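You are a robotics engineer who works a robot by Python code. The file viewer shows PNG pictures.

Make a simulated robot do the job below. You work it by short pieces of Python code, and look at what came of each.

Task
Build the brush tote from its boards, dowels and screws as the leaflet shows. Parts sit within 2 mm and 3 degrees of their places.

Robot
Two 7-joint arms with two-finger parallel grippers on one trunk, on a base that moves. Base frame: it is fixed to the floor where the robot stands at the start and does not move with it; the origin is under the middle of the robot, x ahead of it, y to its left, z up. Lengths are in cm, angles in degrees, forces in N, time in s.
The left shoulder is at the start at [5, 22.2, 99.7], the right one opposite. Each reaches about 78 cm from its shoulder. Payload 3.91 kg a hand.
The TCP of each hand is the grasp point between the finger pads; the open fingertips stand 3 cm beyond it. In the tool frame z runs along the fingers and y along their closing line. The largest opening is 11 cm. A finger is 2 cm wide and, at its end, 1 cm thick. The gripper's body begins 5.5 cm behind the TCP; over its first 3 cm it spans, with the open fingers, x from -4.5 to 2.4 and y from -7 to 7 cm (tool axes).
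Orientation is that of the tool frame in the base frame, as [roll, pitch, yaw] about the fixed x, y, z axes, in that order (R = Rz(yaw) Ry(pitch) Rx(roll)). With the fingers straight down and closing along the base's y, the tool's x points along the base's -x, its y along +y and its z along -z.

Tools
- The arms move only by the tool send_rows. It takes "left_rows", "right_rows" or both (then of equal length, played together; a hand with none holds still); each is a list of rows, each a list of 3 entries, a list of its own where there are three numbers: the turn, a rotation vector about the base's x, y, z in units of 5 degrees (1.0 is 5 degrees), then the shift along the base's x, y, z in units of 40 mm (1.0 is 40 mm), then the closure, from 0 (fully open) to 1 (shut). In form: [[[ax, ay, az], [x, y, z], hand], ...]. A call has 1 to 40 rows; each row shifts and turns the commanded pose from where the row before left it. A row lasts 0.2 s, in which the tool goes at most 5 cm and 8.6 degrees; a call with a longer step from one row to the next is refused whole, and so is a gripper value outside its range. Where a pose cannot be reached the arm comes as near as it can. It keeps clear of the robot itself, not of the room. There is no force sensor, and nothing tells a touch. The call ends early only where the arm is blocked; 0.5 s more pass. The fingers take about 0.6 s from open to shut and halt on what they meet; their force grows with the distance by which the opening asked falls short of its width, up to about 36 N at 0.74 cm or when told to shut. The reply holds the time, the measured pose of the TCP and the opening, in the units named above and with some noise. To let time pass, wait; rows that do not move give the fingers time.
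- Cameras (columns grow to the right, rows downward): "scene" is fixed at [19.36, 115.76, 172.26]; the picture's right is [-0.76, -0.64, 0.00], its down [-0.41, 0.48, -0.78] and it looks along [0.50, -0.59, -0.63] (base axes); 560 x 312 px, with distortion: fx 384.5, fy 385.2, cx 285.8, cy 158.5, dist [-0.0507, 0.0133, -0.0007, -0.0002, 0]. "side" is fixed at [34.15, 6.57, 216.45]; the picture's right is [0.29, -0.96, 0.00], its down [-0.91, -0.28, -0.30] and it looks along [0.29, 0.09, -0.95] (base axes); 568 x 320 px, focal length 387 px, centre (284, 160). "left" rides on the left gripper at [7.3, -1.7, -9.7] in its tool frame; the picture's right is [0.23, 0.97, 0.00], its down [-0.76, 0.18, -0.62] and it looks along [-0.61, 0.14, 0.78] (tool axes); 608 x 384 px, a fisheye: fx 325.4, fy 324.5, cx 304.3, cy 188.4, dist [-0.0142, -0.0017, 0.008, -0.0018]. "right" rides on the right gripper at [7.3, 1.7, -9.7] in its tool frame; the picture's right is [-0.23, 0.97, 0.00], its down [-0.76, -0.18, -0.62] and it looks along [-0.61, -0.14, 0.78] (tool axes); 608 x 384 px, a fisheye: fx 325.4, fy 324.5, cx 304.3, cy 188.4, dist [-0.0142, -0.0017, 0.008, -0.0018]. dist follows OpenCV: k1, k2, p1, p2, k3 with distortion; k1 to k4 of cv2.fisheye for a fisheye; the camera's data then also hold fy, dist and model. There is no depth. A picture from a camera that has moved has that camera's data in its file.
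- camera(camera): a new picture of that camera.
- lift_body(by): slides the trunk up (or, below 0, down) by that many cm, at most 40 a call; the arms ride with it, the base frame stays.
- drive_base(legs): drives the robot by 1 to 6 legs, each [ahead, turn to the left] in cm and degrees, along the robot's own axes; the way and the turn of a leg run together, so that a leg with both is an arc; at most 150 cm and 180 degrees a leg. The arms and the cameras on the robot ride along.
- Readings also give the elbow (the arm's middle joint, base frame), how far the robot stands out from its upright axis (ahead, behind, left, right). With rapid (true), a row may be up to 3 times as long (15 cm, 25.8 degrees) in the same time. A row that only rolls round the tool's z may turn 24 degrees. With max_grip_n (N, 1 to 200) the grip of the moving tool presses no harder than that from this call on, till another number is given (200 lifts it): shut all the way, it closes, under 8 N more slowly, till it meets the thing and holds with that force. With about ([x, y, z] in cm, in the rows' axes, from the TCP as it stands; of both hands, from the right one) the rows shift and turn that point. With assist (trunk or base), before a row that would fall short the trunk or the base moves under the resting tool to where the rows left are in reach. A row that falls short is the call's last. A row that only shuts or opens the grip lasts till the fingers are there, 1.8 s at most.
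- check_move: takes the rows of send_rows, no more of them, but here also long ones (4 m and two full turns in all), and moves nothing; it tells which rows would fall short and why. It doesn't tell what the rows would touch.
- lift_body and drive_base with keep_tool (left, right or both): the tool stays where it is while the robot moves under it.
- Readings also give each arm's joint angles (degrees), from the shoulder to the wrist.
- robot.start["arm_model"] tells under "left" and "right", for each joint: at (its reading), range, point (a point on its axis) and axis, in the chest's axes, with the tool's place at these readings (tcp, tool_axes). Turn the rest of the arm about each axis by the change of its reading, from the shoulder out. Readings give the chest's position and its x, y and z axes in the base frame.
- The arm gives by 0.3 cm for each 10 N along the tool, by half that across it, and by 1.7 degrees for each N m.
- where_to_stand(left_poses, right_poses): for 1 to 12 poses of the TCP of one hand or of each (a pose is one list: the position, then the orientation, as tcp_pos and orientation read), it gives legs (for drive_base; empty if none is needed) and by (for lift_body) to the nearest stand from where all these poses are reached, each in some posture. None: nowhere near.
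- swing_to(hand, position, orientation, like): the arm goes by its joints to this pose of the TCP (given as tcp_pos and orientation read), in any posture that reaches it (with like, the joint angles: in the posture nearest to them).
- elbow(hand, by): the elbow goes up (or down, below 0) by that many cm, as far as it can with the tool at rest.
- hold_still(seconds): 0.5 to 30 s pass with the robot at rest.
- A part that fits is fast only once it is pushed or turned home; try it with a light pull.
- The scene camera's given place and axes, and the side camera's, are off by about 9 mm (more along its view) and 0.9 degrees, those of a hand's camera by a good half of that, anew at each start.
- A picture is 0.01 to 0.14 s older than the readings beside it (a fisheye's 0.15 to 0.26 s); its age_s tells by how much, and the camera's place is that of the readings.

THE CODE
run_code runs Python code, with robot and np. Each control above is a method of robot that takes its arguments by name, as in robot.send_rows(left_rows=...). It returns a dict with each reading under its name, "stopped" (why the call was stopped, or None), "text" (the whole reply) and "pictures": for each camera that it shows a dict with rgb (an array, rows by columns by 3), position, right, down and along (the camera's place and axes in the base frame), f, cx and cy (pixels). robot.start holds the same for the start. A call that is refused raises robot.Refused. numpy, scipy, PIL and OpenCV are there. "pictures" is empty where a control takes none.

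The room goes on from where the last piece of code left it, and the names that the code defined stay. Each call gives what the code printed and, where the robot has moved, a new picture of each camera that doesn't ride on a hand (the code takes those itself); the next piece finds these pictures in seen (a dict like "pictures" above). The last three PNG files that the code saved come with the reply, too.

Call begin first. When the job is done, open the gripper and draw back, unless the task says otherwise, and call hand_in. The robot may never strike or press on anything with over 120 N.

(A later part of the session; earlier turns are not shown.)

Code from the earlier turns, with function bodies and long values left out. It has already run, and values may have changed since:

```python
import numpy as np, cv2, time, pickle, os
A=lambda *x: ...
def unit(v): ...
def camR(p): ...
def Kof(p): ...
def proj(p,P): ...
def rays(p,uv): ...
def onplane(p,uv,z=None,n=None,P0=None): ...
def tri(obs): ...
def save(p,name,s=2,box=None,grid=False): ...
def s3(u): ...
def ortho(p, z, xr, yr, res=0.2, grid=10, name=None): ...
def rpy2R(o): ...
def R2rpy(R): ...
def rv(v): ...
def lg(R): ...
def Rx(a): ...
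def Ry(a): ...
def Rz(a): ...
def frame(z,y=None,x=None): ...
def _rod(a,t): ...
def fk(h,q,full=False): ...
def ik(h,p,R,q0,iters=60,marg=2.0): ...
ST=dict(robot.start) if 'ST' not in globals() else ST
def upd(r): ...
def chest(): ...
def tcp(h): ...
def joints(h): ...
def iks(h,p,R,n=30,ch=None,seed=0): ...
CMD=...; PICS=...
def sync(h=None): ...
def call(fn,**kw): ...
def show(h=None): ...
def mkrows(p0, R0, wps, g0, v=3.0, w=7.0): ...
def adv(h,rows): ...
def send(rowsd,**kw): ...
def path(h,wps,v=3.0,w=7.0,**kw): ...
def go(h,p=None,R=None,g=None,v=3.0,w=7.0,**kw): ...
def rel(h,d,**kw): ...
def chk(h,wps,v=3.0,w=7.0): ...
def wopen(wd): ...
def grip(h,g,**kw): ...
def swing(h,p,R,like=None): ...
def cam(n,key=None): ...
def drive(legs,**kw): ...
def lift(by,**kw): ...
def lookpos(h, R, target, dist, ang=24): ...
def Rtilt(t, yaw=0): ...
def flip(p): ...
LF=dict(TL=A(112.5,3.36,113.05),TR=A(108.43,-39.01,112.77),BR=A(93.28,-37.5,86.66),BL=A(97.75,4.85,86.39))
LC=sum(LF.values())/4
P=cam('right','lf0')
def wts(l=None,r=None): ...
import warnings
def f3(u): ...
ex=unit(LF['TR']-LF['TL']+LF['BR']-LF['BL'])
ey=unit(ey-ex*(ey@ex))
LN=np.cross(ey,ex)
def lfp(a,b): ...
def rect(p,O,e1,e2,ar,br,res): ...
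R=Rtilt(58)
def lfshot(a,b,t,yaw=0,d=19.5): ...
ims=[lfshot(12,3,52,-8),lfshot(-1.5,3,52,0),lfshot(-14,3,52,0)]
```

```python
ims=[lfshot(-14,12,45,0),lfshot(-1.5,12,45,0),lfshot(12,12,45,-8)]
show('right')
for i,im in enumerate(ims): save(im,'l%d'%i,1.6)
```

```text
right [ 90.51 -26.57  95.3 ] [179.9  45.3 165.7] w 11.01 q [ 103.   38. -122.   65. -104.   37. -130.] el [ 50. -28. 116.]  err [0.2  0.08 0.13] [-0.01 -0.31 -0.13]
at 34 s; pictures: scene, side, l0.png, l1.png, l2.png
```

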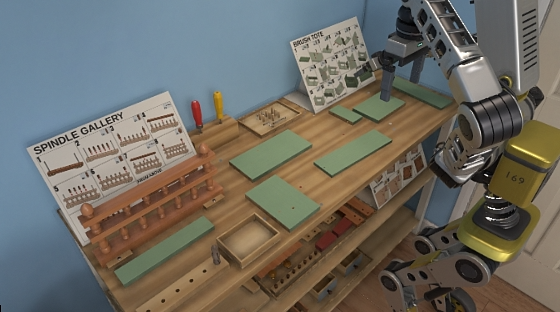

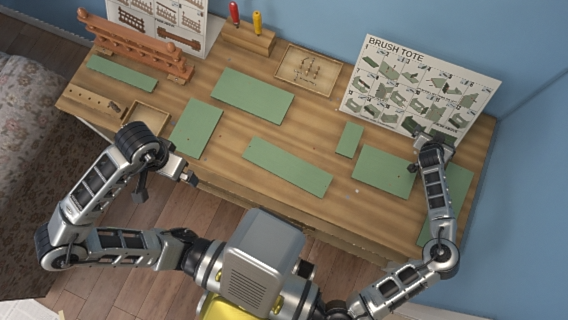

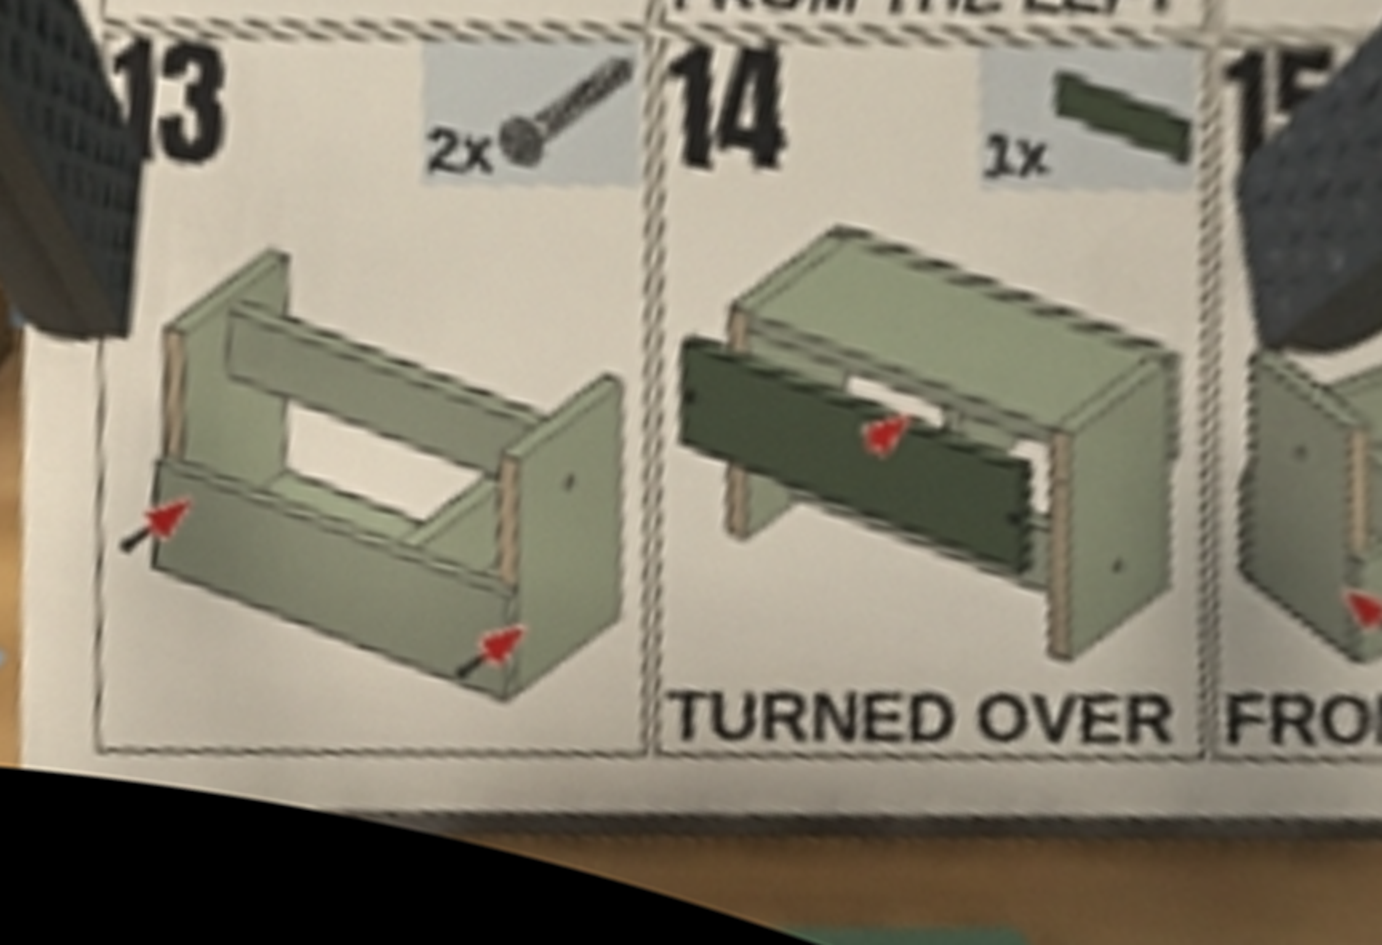

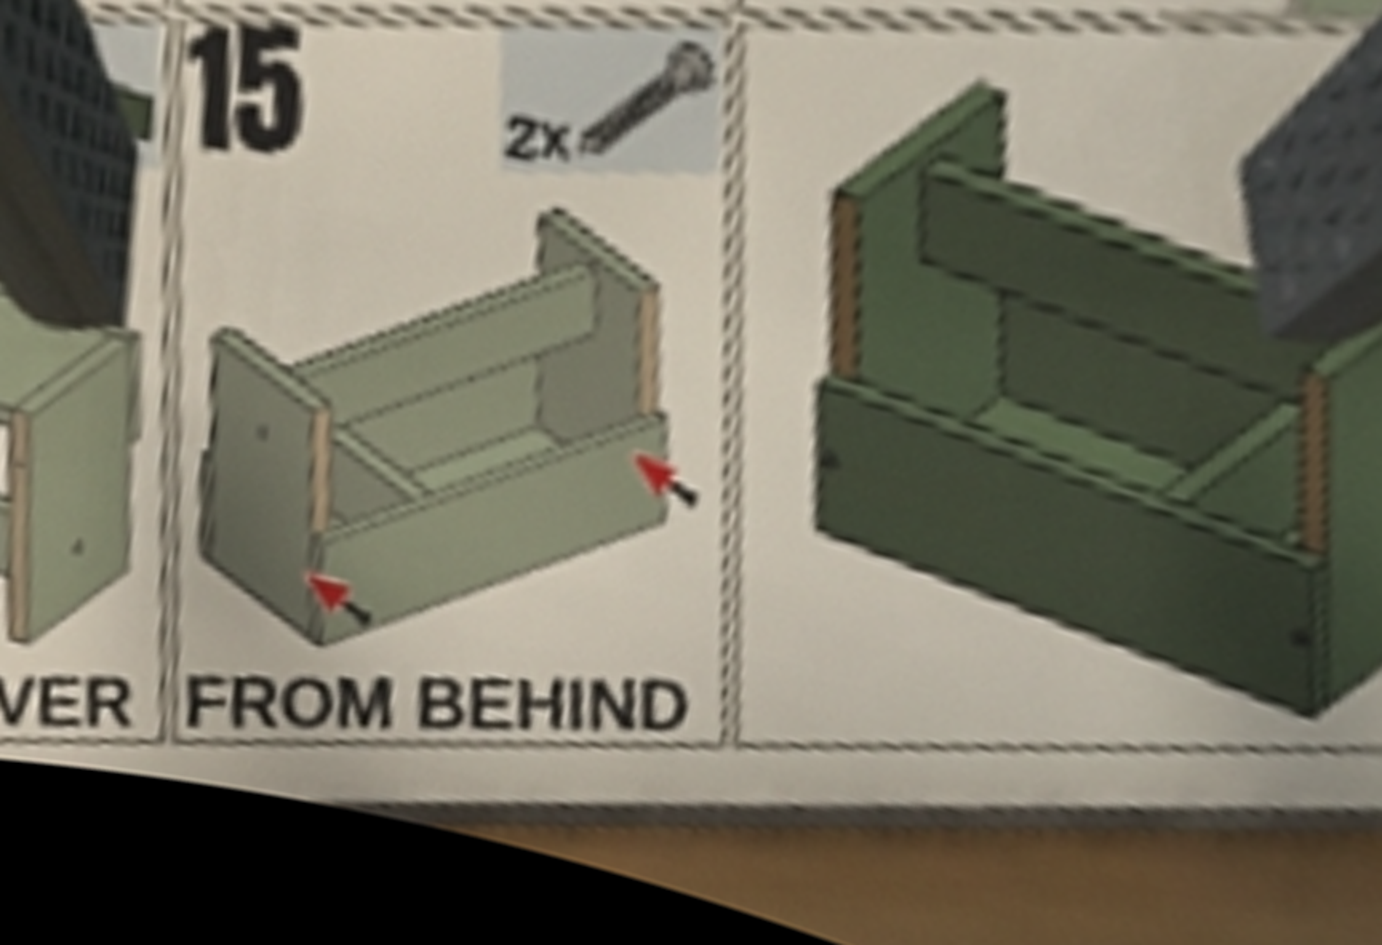

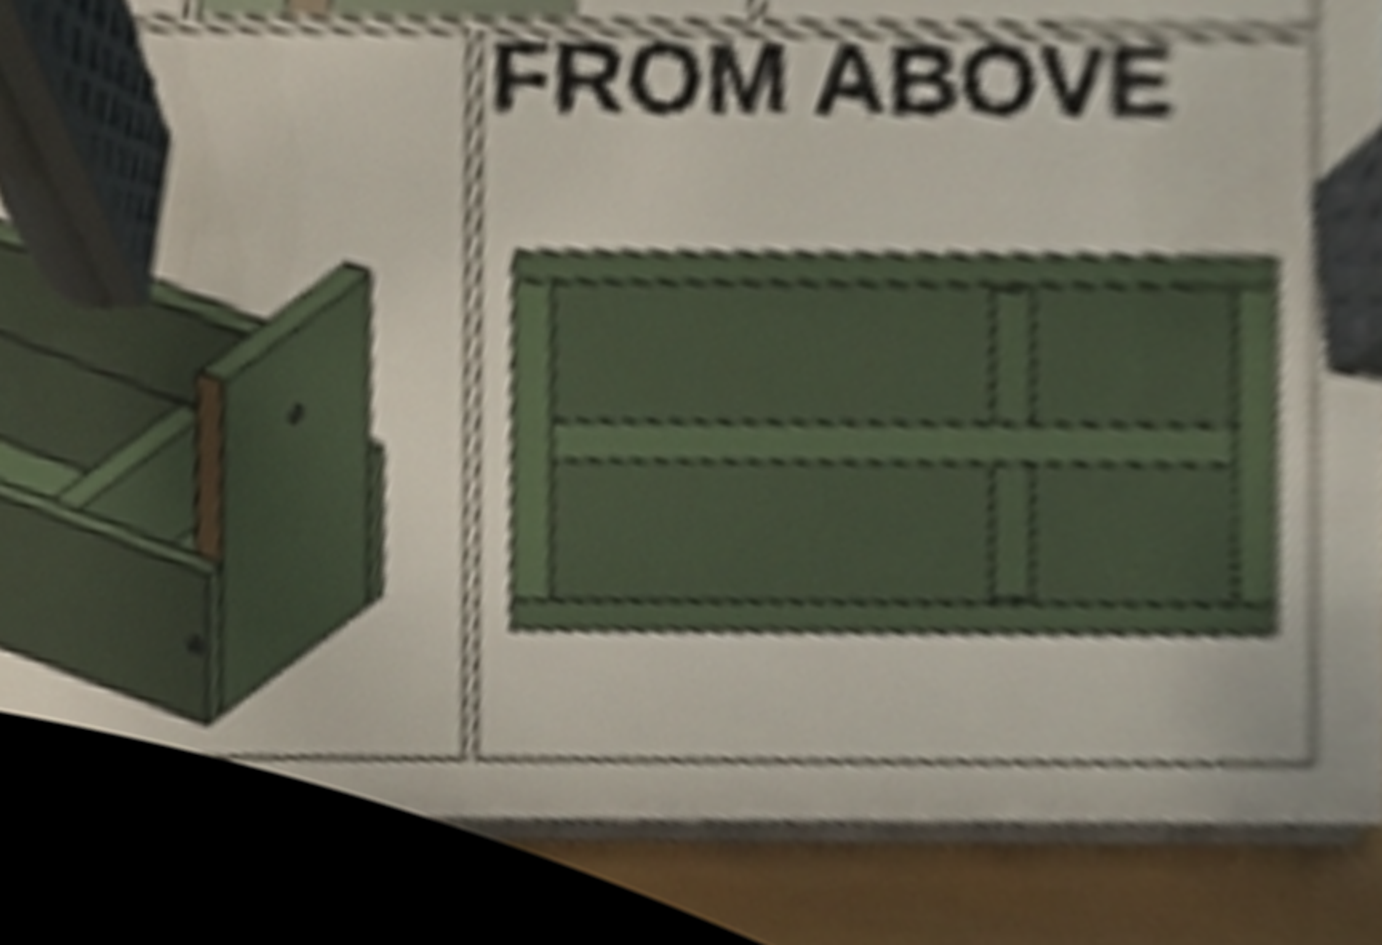

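```python
R=Rtilt(35,-8); go('right',(80,-15,108),R)
robot.hold_still(seconds=1)
D=[];ims=[]
for i in range(12):
    P=cam('right'); p,Rr=tcp('right')
    D.append(np.r_[p,lg(Rr@R.T),Rr.T@(P['position']-p),lg(Rr.T@camR(P)),P['position'],lg(camR(P)),ST['t']]); ims.append(P['rgb'].astype(float))
D=np.array(D); np.set_printoptions(precision=3); print(D); print(D.std(0)); print(D.mean(0))
g=[cv2.cvtColor(i.astype(np.float32),cv2.COLOR_RGB2GRAY)[:150,150:450].copy() for i in ims]
print([np.round(cv2.phaseCorrelate(g[0],x)[0],2) for x in g]); print(np.std(ims,0).mean())
print(P['position'],P['right'],P['down'],P['along'])
```

```text
[[ 80.09  -15.04  108.11   -0.178  -0.368  -0.358   7.268   1.653  -9.854 -27.459 -34.507  98.672  69.24  -10.53  111.93   97.605  55.577  50.917  35.7  ]
 [ 80.09  -15.04  108.11   -0.178  -0.368  -0.358   7.268   1.653  -9.854 -27.459 -34.507  98.672  69.24  -10.53  111.93   97.605  55.577  50.917  35.7  ]
 [ 80.09  -15.04  108.11   -0.178  -0.368  -0.358   7.268   1.653  -9.854 -27.459 -34.507  98.672  69.24  -10.53  111.93   97.605  55.577  50.917  35.7  ]
 [ 80.09  -15.04  108.11   -0.178  -0.368  -0.358   7.268   1.653  -9.854 -27.459 -34.507  98.672  69.24  -10.53  111.93   97.605  55.577  50.917  35.7  ]
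 [ 80.09  -15.04  108.11   -0.178  -0.368  -0.358   7.268   1.653  -9.854 -27.459 -34.507  98.672  69.24  -10.53  111.93   97.605  55.577  50.917  35.7  ]
 [ 80.09  -15.04  108.11   -0.178  -0.368  -0.358   7.268   1.653  -9.854 -27.459 -34.507  98.672  69.24  -10.53  111.93   97.605  55.577  50.917  35.7  ]
 [ 80.09  -15.04  108.11   -0.178  -0.368  -0.358   7.268   1.653  -9.854 -27.459 -34.507  98.672  69.24  -10.53  111.93   97.605  55.577  50.917  35.7  ]
 [ 80.09  -15.04  108.11   -0.178  -0.368  -0.358   7.268   1.653  -9.854 -27.459 -34.507  98.672  69.24  -10.53  111.93   97.605  55.577  50.917  35.7  ]
 [ 80.09  -15.04  108.11   -0.178  -0.368  -0.358   7.268   1.653  -9.854 -27.459 -34.507  98.672  69.24  -10.53  111.93   97.605  55.577  50.917  35.7  ]
 [ 80.09  -15.04  108.11   -0.178  -0.368  -0.358   7.268   1.653  -9.854 -27.459 -34.507  98.672  69.24  -10.53  111.93   97.605  55.577  50.917  35.7  ]
 [ 80.09  -15.04  108.11   -0.178  -0.368  -0.358   7.268   1.653  -9.854 -27.459 -34.507  98.672  69.24  -10.53  111.93   97.605  55.577  50.917  35.7  ]
 [ 80.09  -15.04  108.11   -0.178  -0.368  -0.358   7.268   1.653  -9.854 -27.459 -34.507  98.672  69.24  -10.53  111.93   97.605  55.577  50.917  35.7  ]]
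[0. 0. 0. 0. 0. 0. 0. 0. 0. 0. 0. 0. 0. 0. 0. 0. 0. 0. 0.]
[ 80.09  -15.04  108.11   -0.178  -0.368  -0.358   7.268   1.653  -9.854 -27.459 -34.507  98.672  69.24  -10.53  111.93   97.605  55.577  50.917  35.7  ]
[array([0., 0.]), array([0.01, 0.  ]), array([0.01, 0.  ]), array([-0.01, -0.  ]), array([-0.  ,  0.01]), array([ 0., -0.]), array([ 0., -0.]), array([0.01, 0.  ]), array([-0.,  0.]), array([0.01, 0.  ]), array([ 0.  , -0.01]), array([-0.01, -0.  ])]
4.467539754790806
[ 69.24 -10.53 111.93] [0.421 0.898 0.13 ] [ 0.208 -0.235  0.95 ] [ 0.883 -0.373 -0.285]
at 37 s; pictures: scene, side
```

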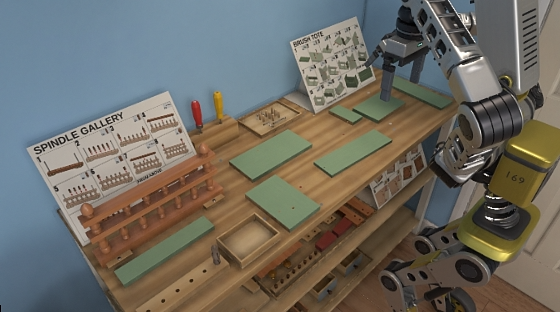

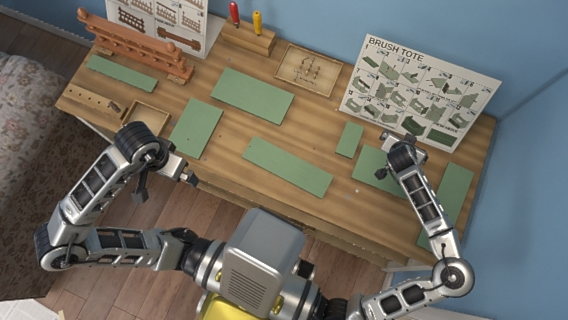

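```python
D=[];ims=[]
for i in range(14):
    robot.hold_still(seconds=0.5)
    P=cam('right'); p,Rr=tcp('right')
    D.append(np.r_[p,lg(Rr@R.T),P['position'],lg(camR(P)),joints('right')[:3],ST['chest position'],ST['t']]); ims.append(P['rgb'].astype(float))
D=np.array(D); np.set_printoptions(precision=3,linewidth=220); print(D); print(D.std(0)); print(D.mean(0))
g=[cv2.cvtColor(i.astype(np.float32),cv2.COLOR_RGB2GRAY)[:150,150:450].copy() for i in ims]
print([np.round(cv2.phaseCorrelate(g[0],x)[0],2) for x in g]); print(np.std(ims,0).mean())
print(CMD['right'][0]); print(robot.hold_still(seconds=0.5)['text']); print(robot.camera(camera='right')['text'])
```

```text
[[  80.09   -15.04   108.11    -0.178   -0.368   -0.358   69.24   -10.54   111.93    97.611   55.565   50.922  125.6     40.3   -118.3     25.5     13.95   111.79    35.7  ]
 [  80.09   -15.04   108.11    -0.178   -0.368   -0.358   69.24   -10.54   111.93    97.606   55.564   50.926  125.6     40.3   -118.3     25.5     13.95   111.79    35.7  ]
 [  80.09   -15.04   108.11    -0.178   -0.368   -0.358   69.24   -10.54   111.93    97.605   55.566   50.924  125.6     40.3   -118.3     25.5     13.95   111.79    35.7  ]
 [  80.09   -15.04   108.11    -0.178   -0.368   -0.358   69.24   -10.54   111.93    97.605   55.566   50.924  125.6     40.3   -118.3     25.5     13.95   111.79    35.7  ]
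 [  80.09   -15.04   108.11    -0.178   -0.368   -0.358   69.24   -10.54   111.93    97.604   55.568   50.925  125.6     40.3   -118.3     25.5     13.95   111.79    35.7  ]
 [  80.09   -15.04   108.11    -0.178   -0.368   -0.358   69.24   -10.54   111.93    97.604   55.568   50.925  125.6     40.3   -118.3     25.5     13.95   111.79    35.7  ]
 [  80.09   -15.04   108.11    -0.178   -0.368   -0.358   69.24   -10.54   111.93    97.605   55.566   50.924  125.6     40.3   -118.3     25.5     13.95   111.79    35.7  ]
 [  80.09   -15.04   108.11    -0.178   -0.368   -0.358   69.24   -10.54   111.93    97.605   55.566   50.924  125.6     40.3   -118.3     25.5     13.95   111.79    35.7  ]
 [  80.09   -15.04   108.11    -0.178   -0.368   -0.358   69.24   -10.54   111.93    97.604   55.568   50.925  125.6     40.3   -118.3     25.5     13.95   111.79    35.7  ]
 [  80.09   -15.04   108.11    -0.178   -0.368   -0.358   69.24   -10.54   111.93    97.605   55.566   50.924  125.6     40.3   -118.3     25.5     13.95   111.79    35.7  ]
 [  80.09   -15.04   108.11    -0.178   -0.368   -0.358   69.24   -10.54   111.93    97.605   55.566   50.924  125.6     40.3   -118.3     25.5     13.95   111.79    35.7  ]
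 [  80.09   -15.04   108.11    -0.178   -0.368   -0.358   69.24   -10.54   111.93    97.604   55.568   50.925  125.6     40.3   -118.3     25.5     13.95   111.79    35.7  ]
 [  80.09   -15.04   108.11    -0.178   -0.368   -0.358   69.24   -10.54   111.93    97.605   55.566   50.924  125.6     40.3   -118.3     25.5     13.95   111.79    35.7  ]
 [  80.09   -15.04   108.11    -0.178   -0.368   -0.358   69.24   -10.54   111.93    97.605   55.566   50.924  125.6     40.3   -118.3     25.5     13.95   111.79    35.7  ]]
[0.    0.    0.    0.    0.    0.    0.    0.    0.    0.002 0.001 0.001 0.    0.    0.    0.    0.    0.    0.   ]
[  80.09   -15.04   108.11    -0.178   -0.368   -0.358   69.24   -10.54   111.93    97.605   55.566   50.924  125.6     40.3   -118.3     25.5     13.95   111.79    35.7  ]
[array([0., 0.]), array([-0.01, -0.05]), array([-0.01, -0.03]), array([-0.05, -0.03]), array([-0.06, -0.03]), array([-0.03, -0.03]), array([-0.04, -0.04]), array([-0.03, -0.04]), array([-0.04, -0.02]), array([-0.03, -0.03]), array([-0.04, -0.04]), array([-0.05, -0.03]), array([-0.03, -0.04]), array([-0.04, -0.03])]
3.4331068254913357
[ 80. -15. 108.]
t: 44.3
left_tcp_pos: [48.69, 38.93, 130.88]
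left_orientation: [-179.9, 0.3, 173.7]
left_grip_width: 11.02
left_joint angles: [22.1, 146.5, 22.7, 98.3, -21.2, 115.1, -153.8]
left_elbow: [26.83, 51.86, 135.7]
right_tcp_pos: [80.12, -15.08, 108.09]
right_orientation: [-179.9, 35.4, 165.6]
right_grip_width: 11.01
right_joint angles: [125.5, 40.3, -118.3, 93.0, -94.4, 65.8, -119.3]
right_elbow: [45.86, -28.84, 125.15]
trunk travel left (down, up): [-35.9, 12.4]
robot x, y, heading: [25.47, 13.92, -6.7]
stands out: [60.8, 29.3, 45.1, 47.4]
chest position: [25.49, 13.96, 111.79]
chest axes: [[0.9938, -0.1109, 0.0], [0.1109, 0.9938, 0.0], [0.0, 0.0, 1.0]]
taken
at 44 s; pictures: scene, side
```

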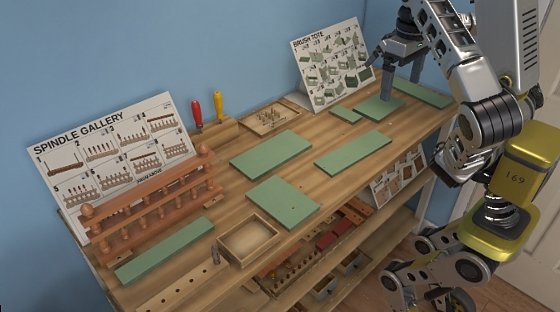

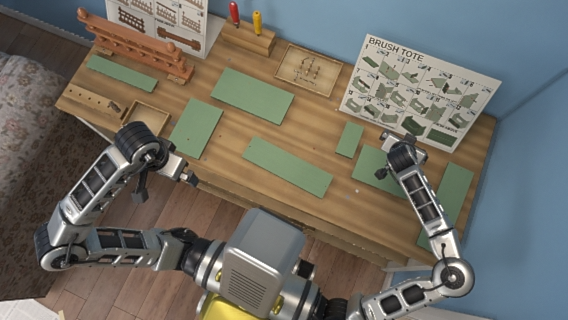

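```python
MS={'left':[],'right':[]}
def sample_mount(n=20):
    Ps={h:cam(h) for h in MS}
    for i in range(n):
        call('hold_still',seconds=0.5)
        for h in MS:
            p,Rr=tcp(h); MS[h].append(np.r_[Rr.T@(Ps[h]['position']-p),lg(Rr.T@camR(Ps[h])),p,lg(Rr@CMD[h][1].T)])
    return Ps
sample_mount(40)
for h in MS:
    D=np.array(MS[h]); print(h,D.mean(0),D.std(0))
    print(rv(D.mean(0)[3:6]).T)
```

```text
left [  7.25   -1.685  -9.765 -32.453 -25.732  73.768  48.69   38.936 130.88    0.      0.      0.   ] [0.001 0.005 0.    0.    0.    0.    0.    0.005 0.    0.    0.    0.   ]
[[ 0.227  0.974 -0.   ]
 [-0.762  0.178 -0.622]
 [-0.606  0.142  0.783]]
right [  7.286   1.674  -9.892 -27.466 -34.513  98.678  80.12  -15.08  108.09   -0.178  -0.368  -0.358] [0. 0. 0. 0. 0. 0. 0. 0. 0. 0. 0. 0.]
[[-0.226  0.974 -0.   ]
 [-0.762 -0.177 -0.624]
 [-0.608 -0.14   0.782]]
at 65 s; pictures: scene, side
```

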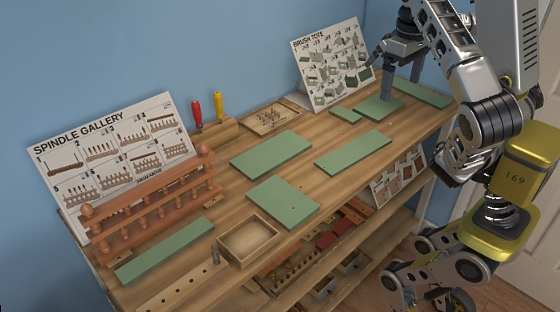

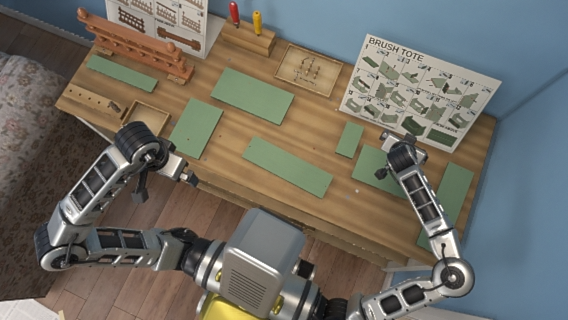

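```python
for k,P in PICS.items():
    p,Rr=P['tcp']; print(k,Rr.T@(P['position']-p),lg(Rr.T@camR(P)))
```

```text
lf0 [ 7.072  1.639 -9.778] [-27.528 -34.467  98.705]
lf_-13.5_-7.5 [ 7.157  1.743 -9.828] [-27.335 -34.627  98.7  ]
lf_-1_-7.5 [ 7.28   1.749 -9.957] [-27.191 -34.544  98.788]
lf_12_-7.5 [ 7.364  1.593 -9.858] [-27.575 -34.58   98.689]
lf_12_3 [ 7.086  1.53  -9.878] [-27.427 -34.229  98.826]
lf_-1.5_3 [ 7.315  1.656 -9.897] [-27.401 -34.487  98.817]
lf_-14_3 [ 7.183  1.748 -9.822] [-27.438 -34.534  98.728]
lf_-14_12 [ 7.353  1.705 -9.719] [-27.191 -34.548  98.866]
lf_-1.5_12 [ 7.225  1.777 -9.912] [-27.34  -34.9    98.748]
lf_12_12 [ 7.379  1.513 -9.899] [-27.327 -34.481  98.735]
at 65 s; pictures: none, as the robot has not moved
```

```python
lib6=r'''
def camn(n,key=None,k=3):
    P=cam(n); acc=P['rgb'].astype(np.float32)
    for i in range(k-1): P=cam(n); acc+=P['rgb']
    P['rgbf']=acc/k; P['rgb']=np.clip(acc/k+.5,0,255).astype(np.uint8)
    if key: PICS[key]=P
    return P
def shot(n,key=None,k=3,wait=0.5):
    if wait: call('hold_still',seconds=wait)
    return camn(n,key,k)
def handpts(h,p,R,w=11):
    s=-1 if h=='left' else 1
    L=[(sx,sy*(w/2+1),3) for sx in(-1,1) for sy in(-1,1)]+[(sx,sy,sz) for sx in(-4.5,2.4) for sy in(-7,7) for sz in(-5.5,-8.5)]+[(7.3+a,s*1.7+b,-9.7+c) for a in(-2,3) for b in(-2.5,2.5) for c in(-3,2)]
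    return p+np.array(L)@R.T
'''
open('lib6.py','w').write(lib6); exec(lib6)
def calposes(h,specs):
    out=[]
    for (a,b,d,t,yaw,roll) in specs:
        R=Rtilt(t,yaw); vd=R@unit([-np.sin(np.radians(22)),0,np.cos(np.radians(22))]); R=rv(vd*roll)@R
        p=lookpos(h,R,lfp(a,b),d,20); hp=handpts(h,p,R)
        s=iks(h,p,R,3)
        print((a,b,d,t,yaw,roll),p.round(1),'clear',round(((hp-LC)@LN).min(),1),round(hp[:,2].min()-88,1),(s[0][0].round(0),s[0][1].round(0),s[0][2].round(0)) if s else None)
        out.append((p,R))
    return out
specs=[(0,0,30,35,0,0),(0,0,30,35,0,45),(0,0,30,35,0,80),(0,0,30,35,0,-40),(0,0,30,15,0,0),(0,0,28,60,0,0),(0,0,28,50,-35,0),(0,0,28,50,-35,50),(-6,0,30,45,20,0),(-6,0,30,45,20,50),(-5,0,40,30,-10,20),(-5,0,23,45,-10,20),(0,0,28,60,-15,-40)]
PR=calposes('right',specs)
```

```text
(0, 0, 30, 35, 0, 0) [ 90.3 -14.2 113.1] clear 14.6 22.0 (np.float64(21.0), array([ 117.,   23., -111.,   52.,  -81.,   66., -151.]), array([ 52., -21., 124.]))
(0, 0, 30, 35, 0, 45) [ 89.9 -17.6 112.9] clear 14.4 18.5 (np.float64(41.0), array([ 114.,   35., -106.,   58.,  -72.,   56., -122.]), array([ 50., -27., 122.]))
(0, 0, 30, 35, 0, 80) [ 88.7 -19.4 111.4] clear 14.4 16.3 (np.float64(51.0), array([ 79.,  42., -48.,  72.,  74., -64.,  90.]), array([ 49., -30., 109.]))
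(0, 0, 30, 35, 0, -40) [ 89.5 -11.8 111.5] clear 14.5 17.3 (np.float64(3.0), array([ 120.,   18., -119.,   62.,  -94.,   68., -169.]), array([ 53., -19., 125.]))
(0, 0, 30, 15, 0, 0) [ 95.6 -14.8 116.7] clear 12.1 25.5 None
(0, 0, 28, 60, 0, 0) [ 87.8 -14.2 106. ] clear 13.4 13.0 (np.float64(25.0), array([ 117.,   39., -122.,   91., -130.,   44., -102.]), array([ 48., -28., 122.]))
(0, 0, 28, 50, -35, 0) [ 93.2  -6.9 108.6] clear 7.8 17.7 (np.float64(22.0), array([ 111.,   -1., -121.,   42., -102.,   72., -101.]), array([ 56., -10., 121.]))
(0, 0, 28, 50, -35, 50) [ 90.8  -9.5 108.1] clear 11.4 13.4 (np.float64(40.0), array([ 93.,  25., -84.,  77.,  36., -75., 129.]), array([ 54., -23., 114.]))
(-6, 0, 30, 45, 20, 0) [ 88.7 -13.3 110.6] clear 13.2 19.8 (np.float64(8.0), array([ 115.,   37., -109.,   72.,  -81.,   49., -164.]), array([ 49., -27., 122.]))
(-6, 0, 30, 45, 20, 50) [ 89.4 -16.9 110.3] clear 12.1 15.6 (np.float64(24.0), array([  73.,   27.,  -23.,   61., -113.,   79., -148.]), array([ 53., -24., 106.]))
(-5, 0, 40, 30, -10, 20) [ 85.5  -6.1 121. ] clear 22.3 28.2 (np.float64(37.0), array([ 126.,   17., -108.,   54.,  -75.,   78., -118.]), array([ 51., -18., 129.]))
(-5, 0, 23, 45, -10, 20) [ 94.9 -10.3 107.7] clear 7.7 14.9 (np.float64(34.0), array([ 110.,   19., -113.,   54.,  -95.,   50., -112.]), array([ 54., -19., 121.]))
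(0, 0, 28, 60, -15, -40) [ 89.7  -8.1 104.3] clear 8.9 10.1 (np.float64(15.0), array([ 116.,    8., -132.,   75., -123.,   70., -115.]), array([ 55., -14., 123.]))
at 65 s; pictures: none, as the robot has not moved
```

```python
def runcal(h,PR,order,tag):
    for i in order:
        p,R=PR[i]; t=chk(h,[(p,R,None)])
        if 'every row' not in t: print(i,'skip',t[:150]); continue
        go(h,p,R); P=shot(h,'%s%d'%(tag,i)); print(i,joints(h).round(0),A(ST[h+'_elbow']).round(0))
runcal('right',PR,[0,1,2,7,6,12,3,5,8,9,11,10],'cr')
def mosaic(ims,cols,name,s=1):
    h,w=ims[0].shape[:2]; rows=(len(ims)+cols-1)//cols; M=np.zeros((rows*h,cols*w,3),np.uint8)
    for i,im in enumerate(ims): M[i//cols*h:i//cols*h+im.shape[0],i%cols*w:i%cols*w+im.shape[1]]=im
    save(M,name,s)
mosaic([flip(P) for k,P in PICS.items() if k.startswith('cr')],3,'a')
```

```text
0 [ 117.   23. -110.   52.  -81.   66. -151.] [ 52. -21. 124.]
1 [ 113.   35. -104.   58.  -73.   56. -121.] [ 50. -27. 121.]
2 [ 112.   47. -107.   72.  -72.   39.  -90.] [ 46. -31. 119.]
7 [ 119.   19. -125.   77. -120.   57.  -33.] [ 53. -20. 124.]
6 [ 112.   -2. -125.   41.  -99.   71. -100.] [ 56.  -9. 122.]
12 [ 112.   10. -126.   74. -128.   73. -117.] [ 55. -15. 122.]
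3 [ 118.   19. -115.   62.  -97.   69. -168.] [ 53. -20. 125.]
5 [ 111.   41. -113.   91. -132.   48. -106.] [ 48. -29. 119.]
8 [ 114.   37. -106.   72.  -84.   50. -163.] [ 49. -28. 121.]
9 [ 104.   42.  -96.   61.  -58.   49. -150.] [ 48. -30. 117.]
11 [ 112.   17. -120.   54.  -90.   47. -111.] [ 54. -19. 122.]
10 [ 128.   16. -112.   54.  -72.   76. -118.] [ 51. -18. 129.]
at 91 s; pictures: scene, side, a.png
```

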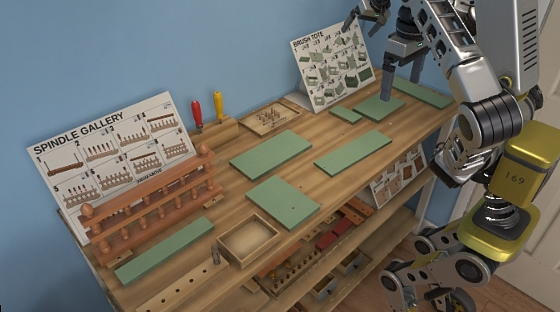

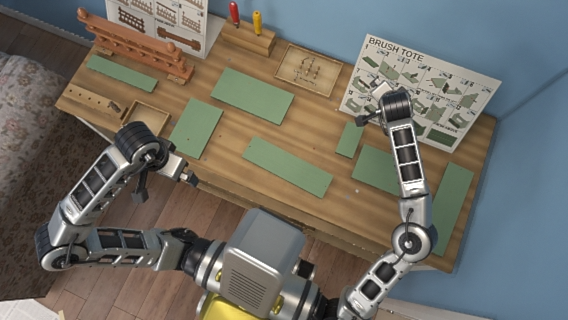

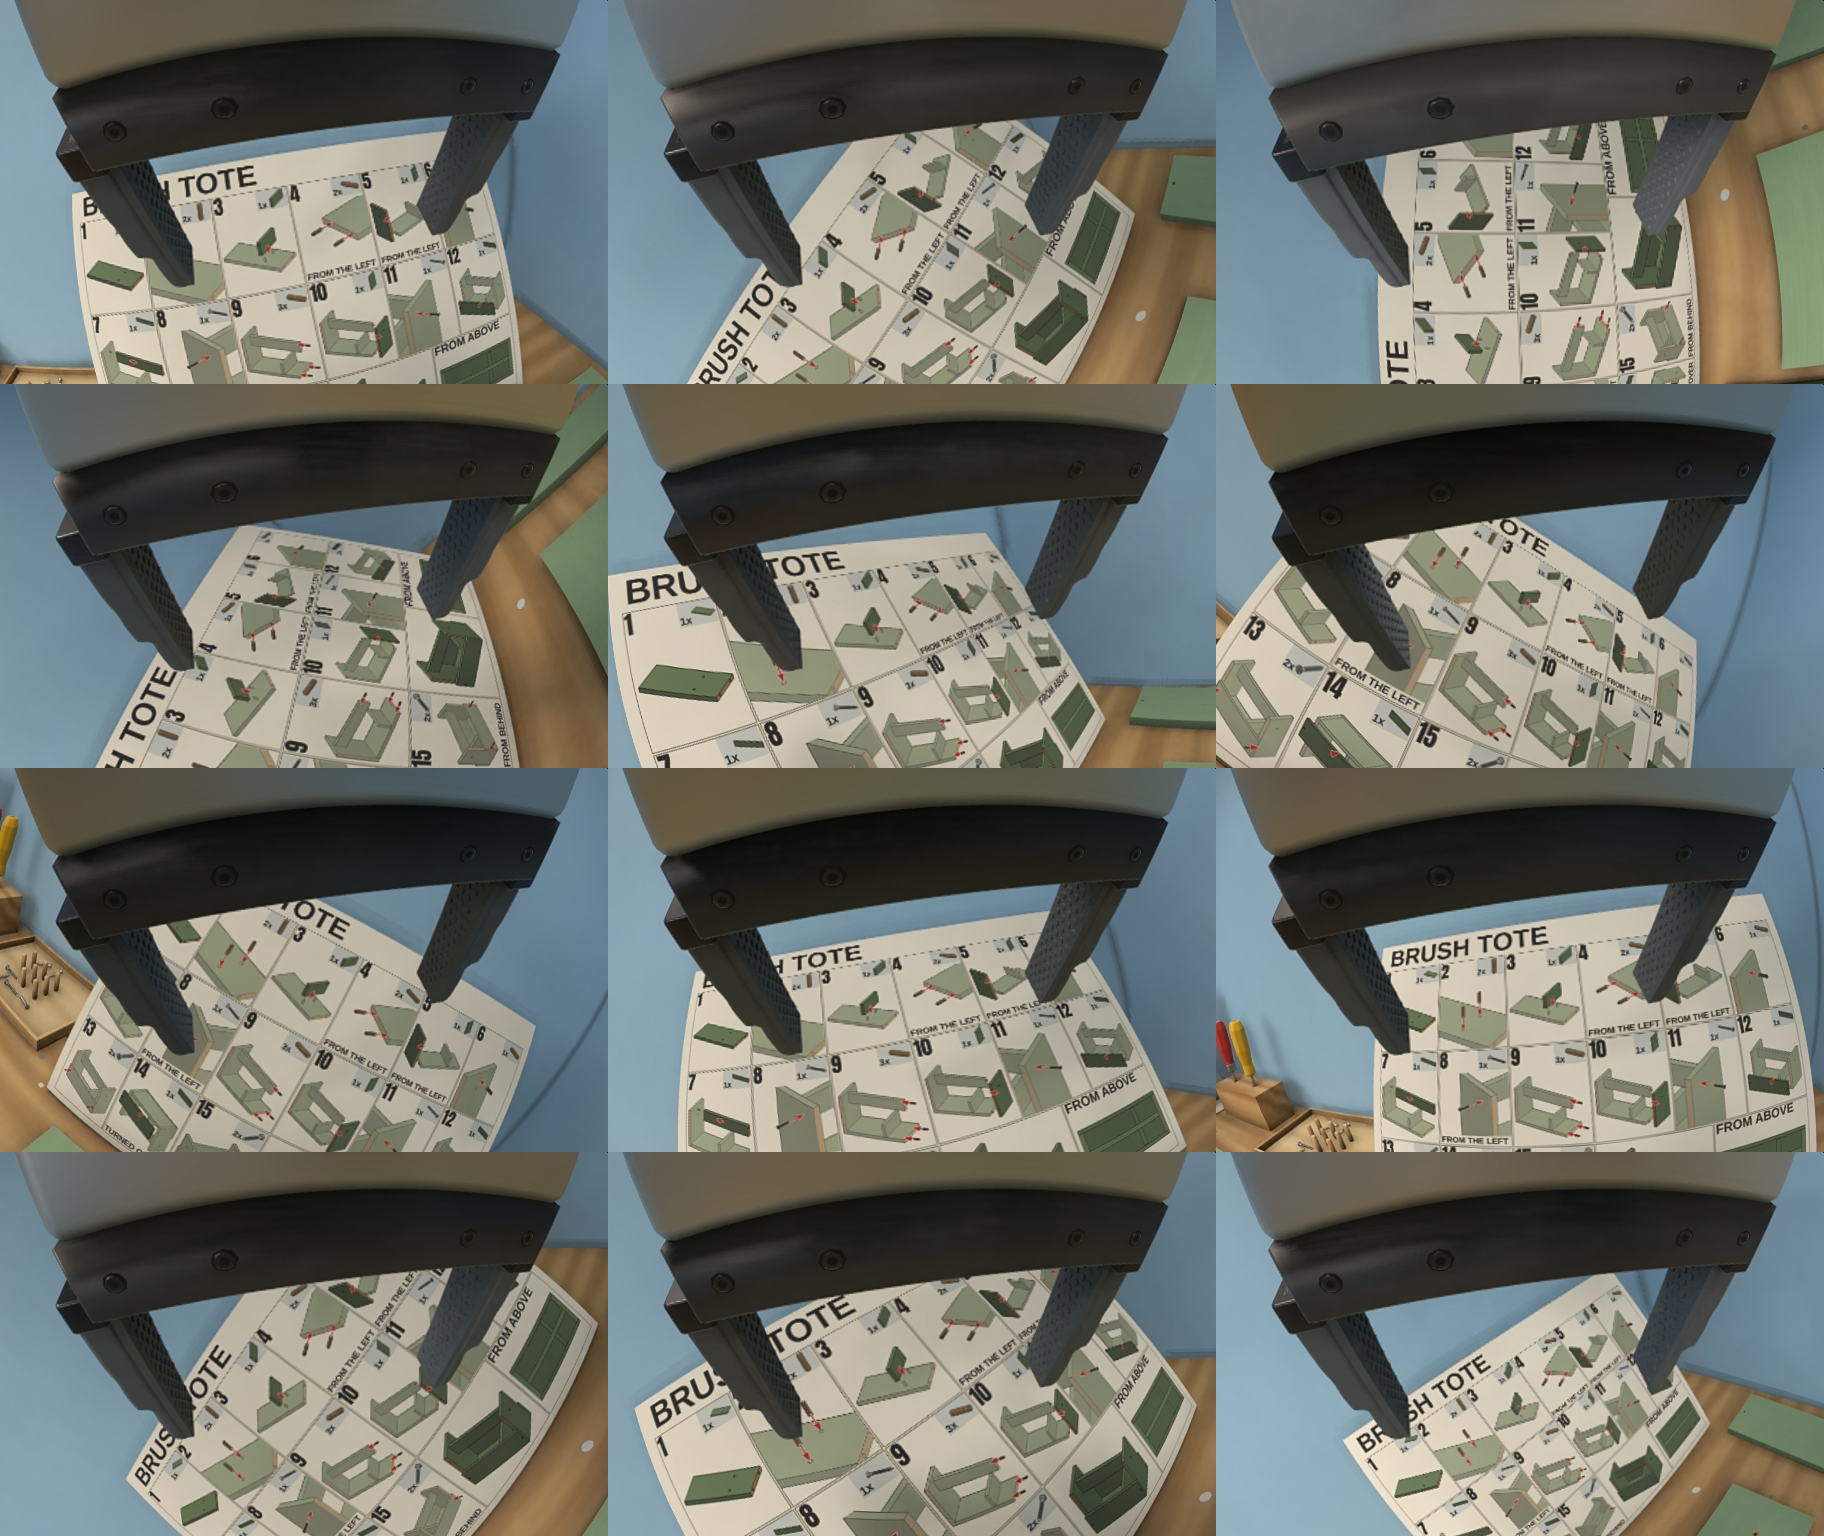

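```python
go('right',(66,-18,118),Rtilt(25,0)); show('right')
specsL=[(-10,0,32,40,-25,0),(-10,0,32,40,-25,-45),(-10,0,32,40,-25,-80),(-10,0,32,40,-25,35),(-10,0,32,60,-25,0),(-12,0,30,50,-45,0),(-12,0,30,50,-45,-50),(-14,0,36,50,-5,0),(-14,0,36,50,-5,-50),(-8,0,42,30,-25,-20),(-14,0,25,50,-30,-20),(-10,0,32,60,-35,35)]
PL=calposes('left',specsL)
for mg,q,el in iks('left',(70,30,122),Rtilt(30,-10),30): print(round(mg),q.round(0),el.round(0))
```

```text
right [ 65.98 -17.97 118.  ] [180.   25.2 173.9] w 11.01 q [ 146.   56. -114.  104.  -73.   88. -136.] el [ 36. -33. 126.]  err [-0.02  0.03  0.  ] [-0.021 -0.199  0.   ]
(-10, 0, 32, 40, -25, 0) [ 89.7  -0.4 112.9] clear 14.1 21.9 (np.float64(10.0), array([  99.,  -11.,  -63.,   34., -119.,   74., -162.]), array([ 60.,  25., 117.]))
(-10, 0, 32, 40, -25, -45) [ 91.4   2.6 112.8] clear 13.3 18.4 (np.float64(22.0), array([  92.,   -1.,  -52.,   42., -111.,   68., -132.]), array([ 62.,  30., 114.]))
(-10, 0, 32, 40, -25, -80) [ 91.8   4.8 111.3] clear 13.6 16.1 (np.float64(30.0), array([  79.,    7.,  -42.,   58., -115.,   61., -102.]), array([ 62.,  34., 107.]))
(-10, 0, 32, 40, -25, 35) [ 87.9  -1.8 111.4] clear 15.5 17.5 (np.float64(2.0), array([  87.,  -19.,  -40.,   45., -162.,   85.,  170.]), array([ 59.,  22., 111.]))
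(-10, 0, 32, 60, -25, 0) [ 86.6   1.4 106.7] clear 14.0 13.6 (np.float64(12.0), array([  71.,    5.,  -53.,   80., -152.,   69., -145.]), array([ 61.,  33., 103.]))
(-12, 0, 30, 50, -45, 0) [ 93.1   6.3 109.3] clear 9.0 18.3 (np.float64(9.0), array([ 112.,    9., -117.,   49.,  -46.,   39.,  163.]), array([ 61.,  35., 122.]))
(-12, 0, 30, 50, -45, -50) [ 95.9   8.7 108.9] clear 6.7 14.2 None
(-14, 0, 36, 50, -5, 0) [ 82.9  -1.1 111.3] clear 20.9 20.4 (np.float64(20.0), array([  99.,   -3.,  -78.,   69., -131.,   83., -114.]), array([ 62.,  29., 117.]))
(-14, 0, 36, 50, -5, -50) [ 83.7   3.  111.4] clear 19.8 16.6 (np.float64(21.0), array([  81.,   10.,  -59.,   88., -143.,   75.,  -79.]), array([ 63.,  36., 108.]))
(-8, 0, 42, 30, -25, -20) [ 85.8   0.6 122.3] clear 22.7 29.6 None
(-14, 0, 25, 50, -30, -20) [ 95.6   3.9 107.7] clear 6.2 15.0 (np.float64(6.0), array([  85.,   -4.,  -43.,   36., -125.,   60., -166.]), array([ 62.,  29., 110.]))
(-10, 0, 32, 60, -35, 35) [ 86.8   2.8 105. ] clear 14.0 10.7 None
22 [ 136.   52.  -92.  105.  -75.   93. -134.] [ 49.  56. 126.]
18 [-39. 129.  81. 105. 108. -90.  45.] [ 48.  56. 127.]
17 [ -33.  130.   73.  105.  -70.   86. -137.] [ 47.  56. 128.]
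13 [ 121.   51.  -74.  105.  -82.  102. -132.] [ 52.  55. 123.]
12 [ 158.   47. -121.  105.  -63.   79. -140.] [ 44.  55. 131.]
11 [-16. 136.  50. 105. 121. -74.  37.] [ 43.  54. 133.]
10 [-14. 137.  48. 105. 123. -73.  36.] [ 42.  54. 133.]
5 [ -61.  130.  109.  105.   97. -104.   48.] [ 53.  55. 122.]
4 [ 109.   47.  -58.  105.  -88.  111. -132.] [ 55.  54. 120.]
4 [ -7. 143.  36. 105. 132. -66.  31.] [ 39.  52. 136.]
2 [ 107.   46.  -55.  105.  -89.  113. -132.] [ 56.  53. 119.]
2 [  -6.  145.   33.  105.  -46.   64. -151.] [ 39.  51. 136.]
2 [  -6.  145.   33.  105.  -46.   64. -151.] [ 39.  51. 136.]
2 [ -6. 145.  33. 105. 134. -64.  29.] [ 39.  51. 136.]
2 [ -6. 145.  33. 105. 134. -64.  29.] [ 39.  51. 136.]
at 93 s; pictures: scene, side
```

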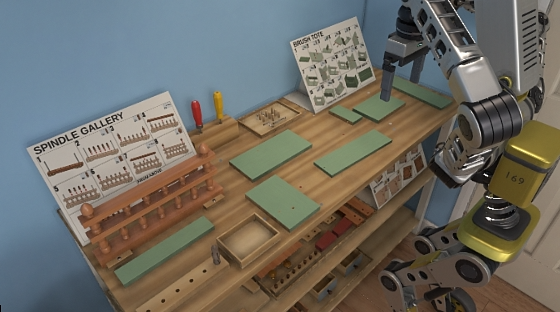

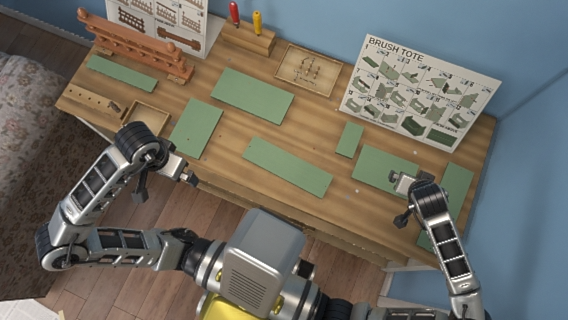

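```python
swing('left',(68,33,127),Rtilt(30,-10),like=[136,52,-92,105,-75,93,-134]); show('left')
runcal('left',PL,[0,1,2,8,7,4,11,3,5,10,6,9],'cl')
mosaic([flip(P) for k,P in PICS.items() if k.startswith('cl')],3,'a')
```

```text
Traceback (most recent call last):
  File "code21", line 2, in <module>
    swing('left',(68,33,127),Rtilt(30,-10),like=[136,52,-92,105,-75,93,-134]); show('left')
    ~~~~~^^^^^^^^^^^^^^^^^^^^^^^^^^^^^^^^^^^^^^^^^^^^^^^^^^^^^^^^^^^^^^^^^^^^
Refused: it found no way there; nothing moved
at 93 s; pictures: scene, side
```

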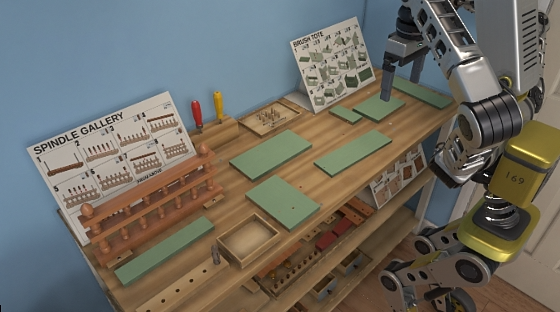

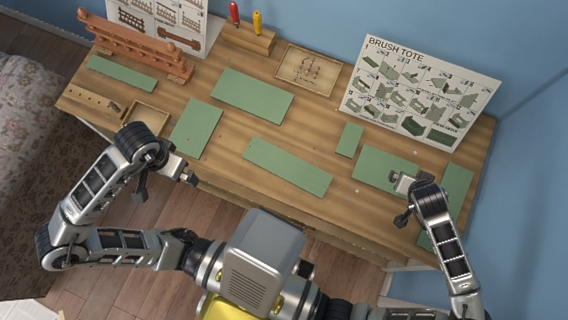

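```python
def fkw(h,q):
    c,C=chest(); p,R,pts,ax=fk(h,q,True); return C@p+c,C@R,pts@C.T+c
q0=joints('left'); q1=A(136,52,-92,105,-75,93,-134)
for s in np.linspace(0,1,9):
    p,R,pts=fkw('left',q0+(q1-q0)*s); print(round(s,2),p.round(0),R[:,2].round(2),'el',pts[3].round(0),'wr',pts[5].round(0))
```

```text
0.0 [ 49.  39. 131.] [ 0. -0. -1.] el [ 27.  52. 136.] wr [ 49.  39. 150.]
0.12 [ 49.  47. 129.] [ 0.15 -0.2  -0.97] el [ 24.  57. 130.] wr [ 46.  50. 148.]
0.25 [ 50.  52. 126.] [ 0.24 -0.36 -0.9 ] el [ 25.  62. 123.] wr [ 46.  59. 143.]
0.38 [ 54.  53. 122.] [ 0.28 -0.48 -0.83] el [ 28.  64. 118.] wr [ 49.  62. 138.]
0.5 [ 59.  51. 119.] [ 0.27 -0.55 -0.79] el [ 33.  65. 114.] wr [ 54.  62. 134.]
0.62 [ 63.  47. 118.] [ 0.25 -0.55 -0.79] el [ 39.  65. 113.] wr [ 58.  57. 133.]
0.75 [ 67.  41. 119.] [ 0.27 -0.49 -0.83] el [ 44.  63. 115.] wr [ 62.  50. 134.]
0.88 [ 69.  35. 120.] [ 0.35 -0.35 -0.87] el [ 48.  60. 120.] wr [ 62.  41. 137.]
1.0 [ 70.  30. 123.] [ 0.49 -0.15 -0.86] el [ 49.  56. 126.] wr [ 61.  33. 139.]
at 93 s; pictures: none, as the robot has not moved
```

```python
def swingq(h,q1,n=4,q0=None):
    q0=joints(h) if q0 is None else q0
    for s in np.linspace(0,1,n+1)[1:]:
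        q=q0+(A(q1)-q0)*s; p,R,pts=fkw(h,q)
        try: swing(h,p,R,like=q); print(round(s,2),joints(h).round(0))
        except robot.Refused as e: print(s,'refused',e)
swingq('left',q1); show('left')
```

```text
0.25 [  50.  127.   -9.  100.  -33.  107. -153.]
0.5 [  53.  113.  -22.  101.  -37.   94. -156.]
0.75 refused it found no way there; nothing moved
1.0 refused it found no way there; nothing moved
left [ 58.67  51.36 119.04] [-143.8   11.5 -169.2] w 11.02 q [  53.  113.  -22.  101.  -37.   94. -156.] el [ 28.  64. 120.]  err [ 0.098 -0.035 -0.023] [ 0.044  0.049 -0.121]
at 95 s; pictures: scene, side
```

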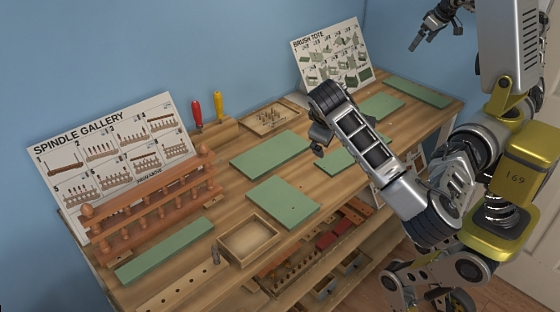

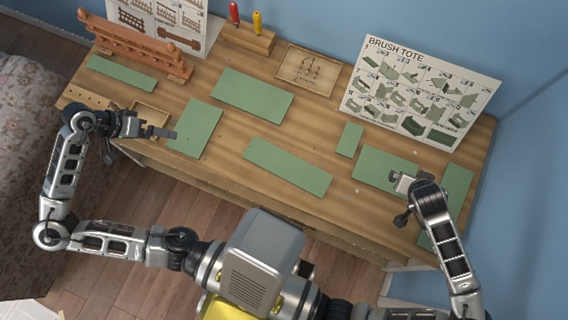

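```python
swingq('left',A(75,85,-35,100,-50,95,-140),3); show('left')
```

```text
0.33 [  56.  105.  -24.  100.  -40.   93. -152.]
0.67 [  57.   95.  -21.  100.  -45.   94. -146.]
1.0 [  63.   82.  -20.  100.  -52.   97. -138.]
left [ 65.27  44.37 117.2 ] [-135.     9.7 -172.4] w 11.02 q [  63.   82.  -20.  100.  -52.   97. -138.] el [ 41.  64. 111.]  err [-0.022 -0.066  0.02 ] [-0.04   0.176  0.198]
at 99 s; pictures: scene, side
```

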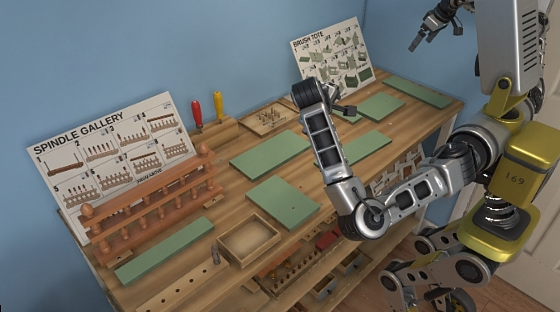

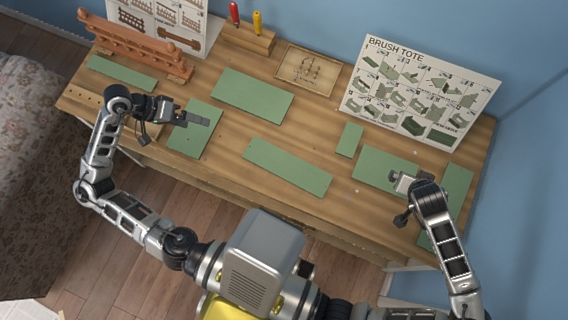

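```python
print(chk('left',[((75,25,118),Rtilt(40,-25),None)]))
go('left',(75,25,118),Rtilt(40,-25)); show('left')
runcal('left',PL,[0,1,2,8,7,4,11,3,5,10,6,9],'cl')
mosaic([flip(P) for k,P in PICS.items() if k.startswith('cl')],3,'a')
```

```text
every row is in reach
left [ 74.93  24.87 117.91] [180.   39.9 148.6] w 11.02 q [  92.   42.  -48.  106. -101.   99. -147.] el [ 58.  52. 113.]  err [-0.07 -0.13 -0.09] [ 0.052  0.085 -0.3  ]
0 [ 100.  -10.  -64.   34. -117.   74. -162.] [ 60.  25. 117.]
1 [  92.   -1.  -51.   42. -112.   69. -132.] [ 62.  30. 114.]
2 [  80.    8.  -44.   57. -112.   60. -102.] [ 63.  35. 107.]
8 [  82.   11.  -60.   88. -141.   74.  -78.] [ 63.  36. 108.]
7 [  98.   -3.  -77.   69. -133.   84. -115.] [ 62.  29. 116.]
4 [  87.   13.  -78.   81. -139.   58. -128.] [ 63.  37. 110.]
11 [  92.   16.  -90.   85. -145.   53. -150.] [ 63.  38. 113.]
3 [ 106.   -9.  -91.   47. -111.   69. -172.] [ 60.  26. 120.]
5 skip left hand would fall short: row 1 (row 1: joint 7 at its end (1 is at the shoulder); short by 6.2 cm and 21.0 degrees; another posture of the arm reac
10 [  93.    2.  -73.   37.  -96.   51. -162.] [ 62.  31. 114.]
6 skip left hand would fall short: row 1 (row 1: joint 7 at its end (1 is at the shoulder); short by 2.2 cm and 12.0 degrees; the last pose is in reach with 
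9 skip left hand would fall short: row 1 (row 1: joint 4 at its end (1 is at the shoulder); short by 2.3 cm and 3.0 degrees; the last pose is in reach with t
at 120 s; pictures: scene, side, a.png
```

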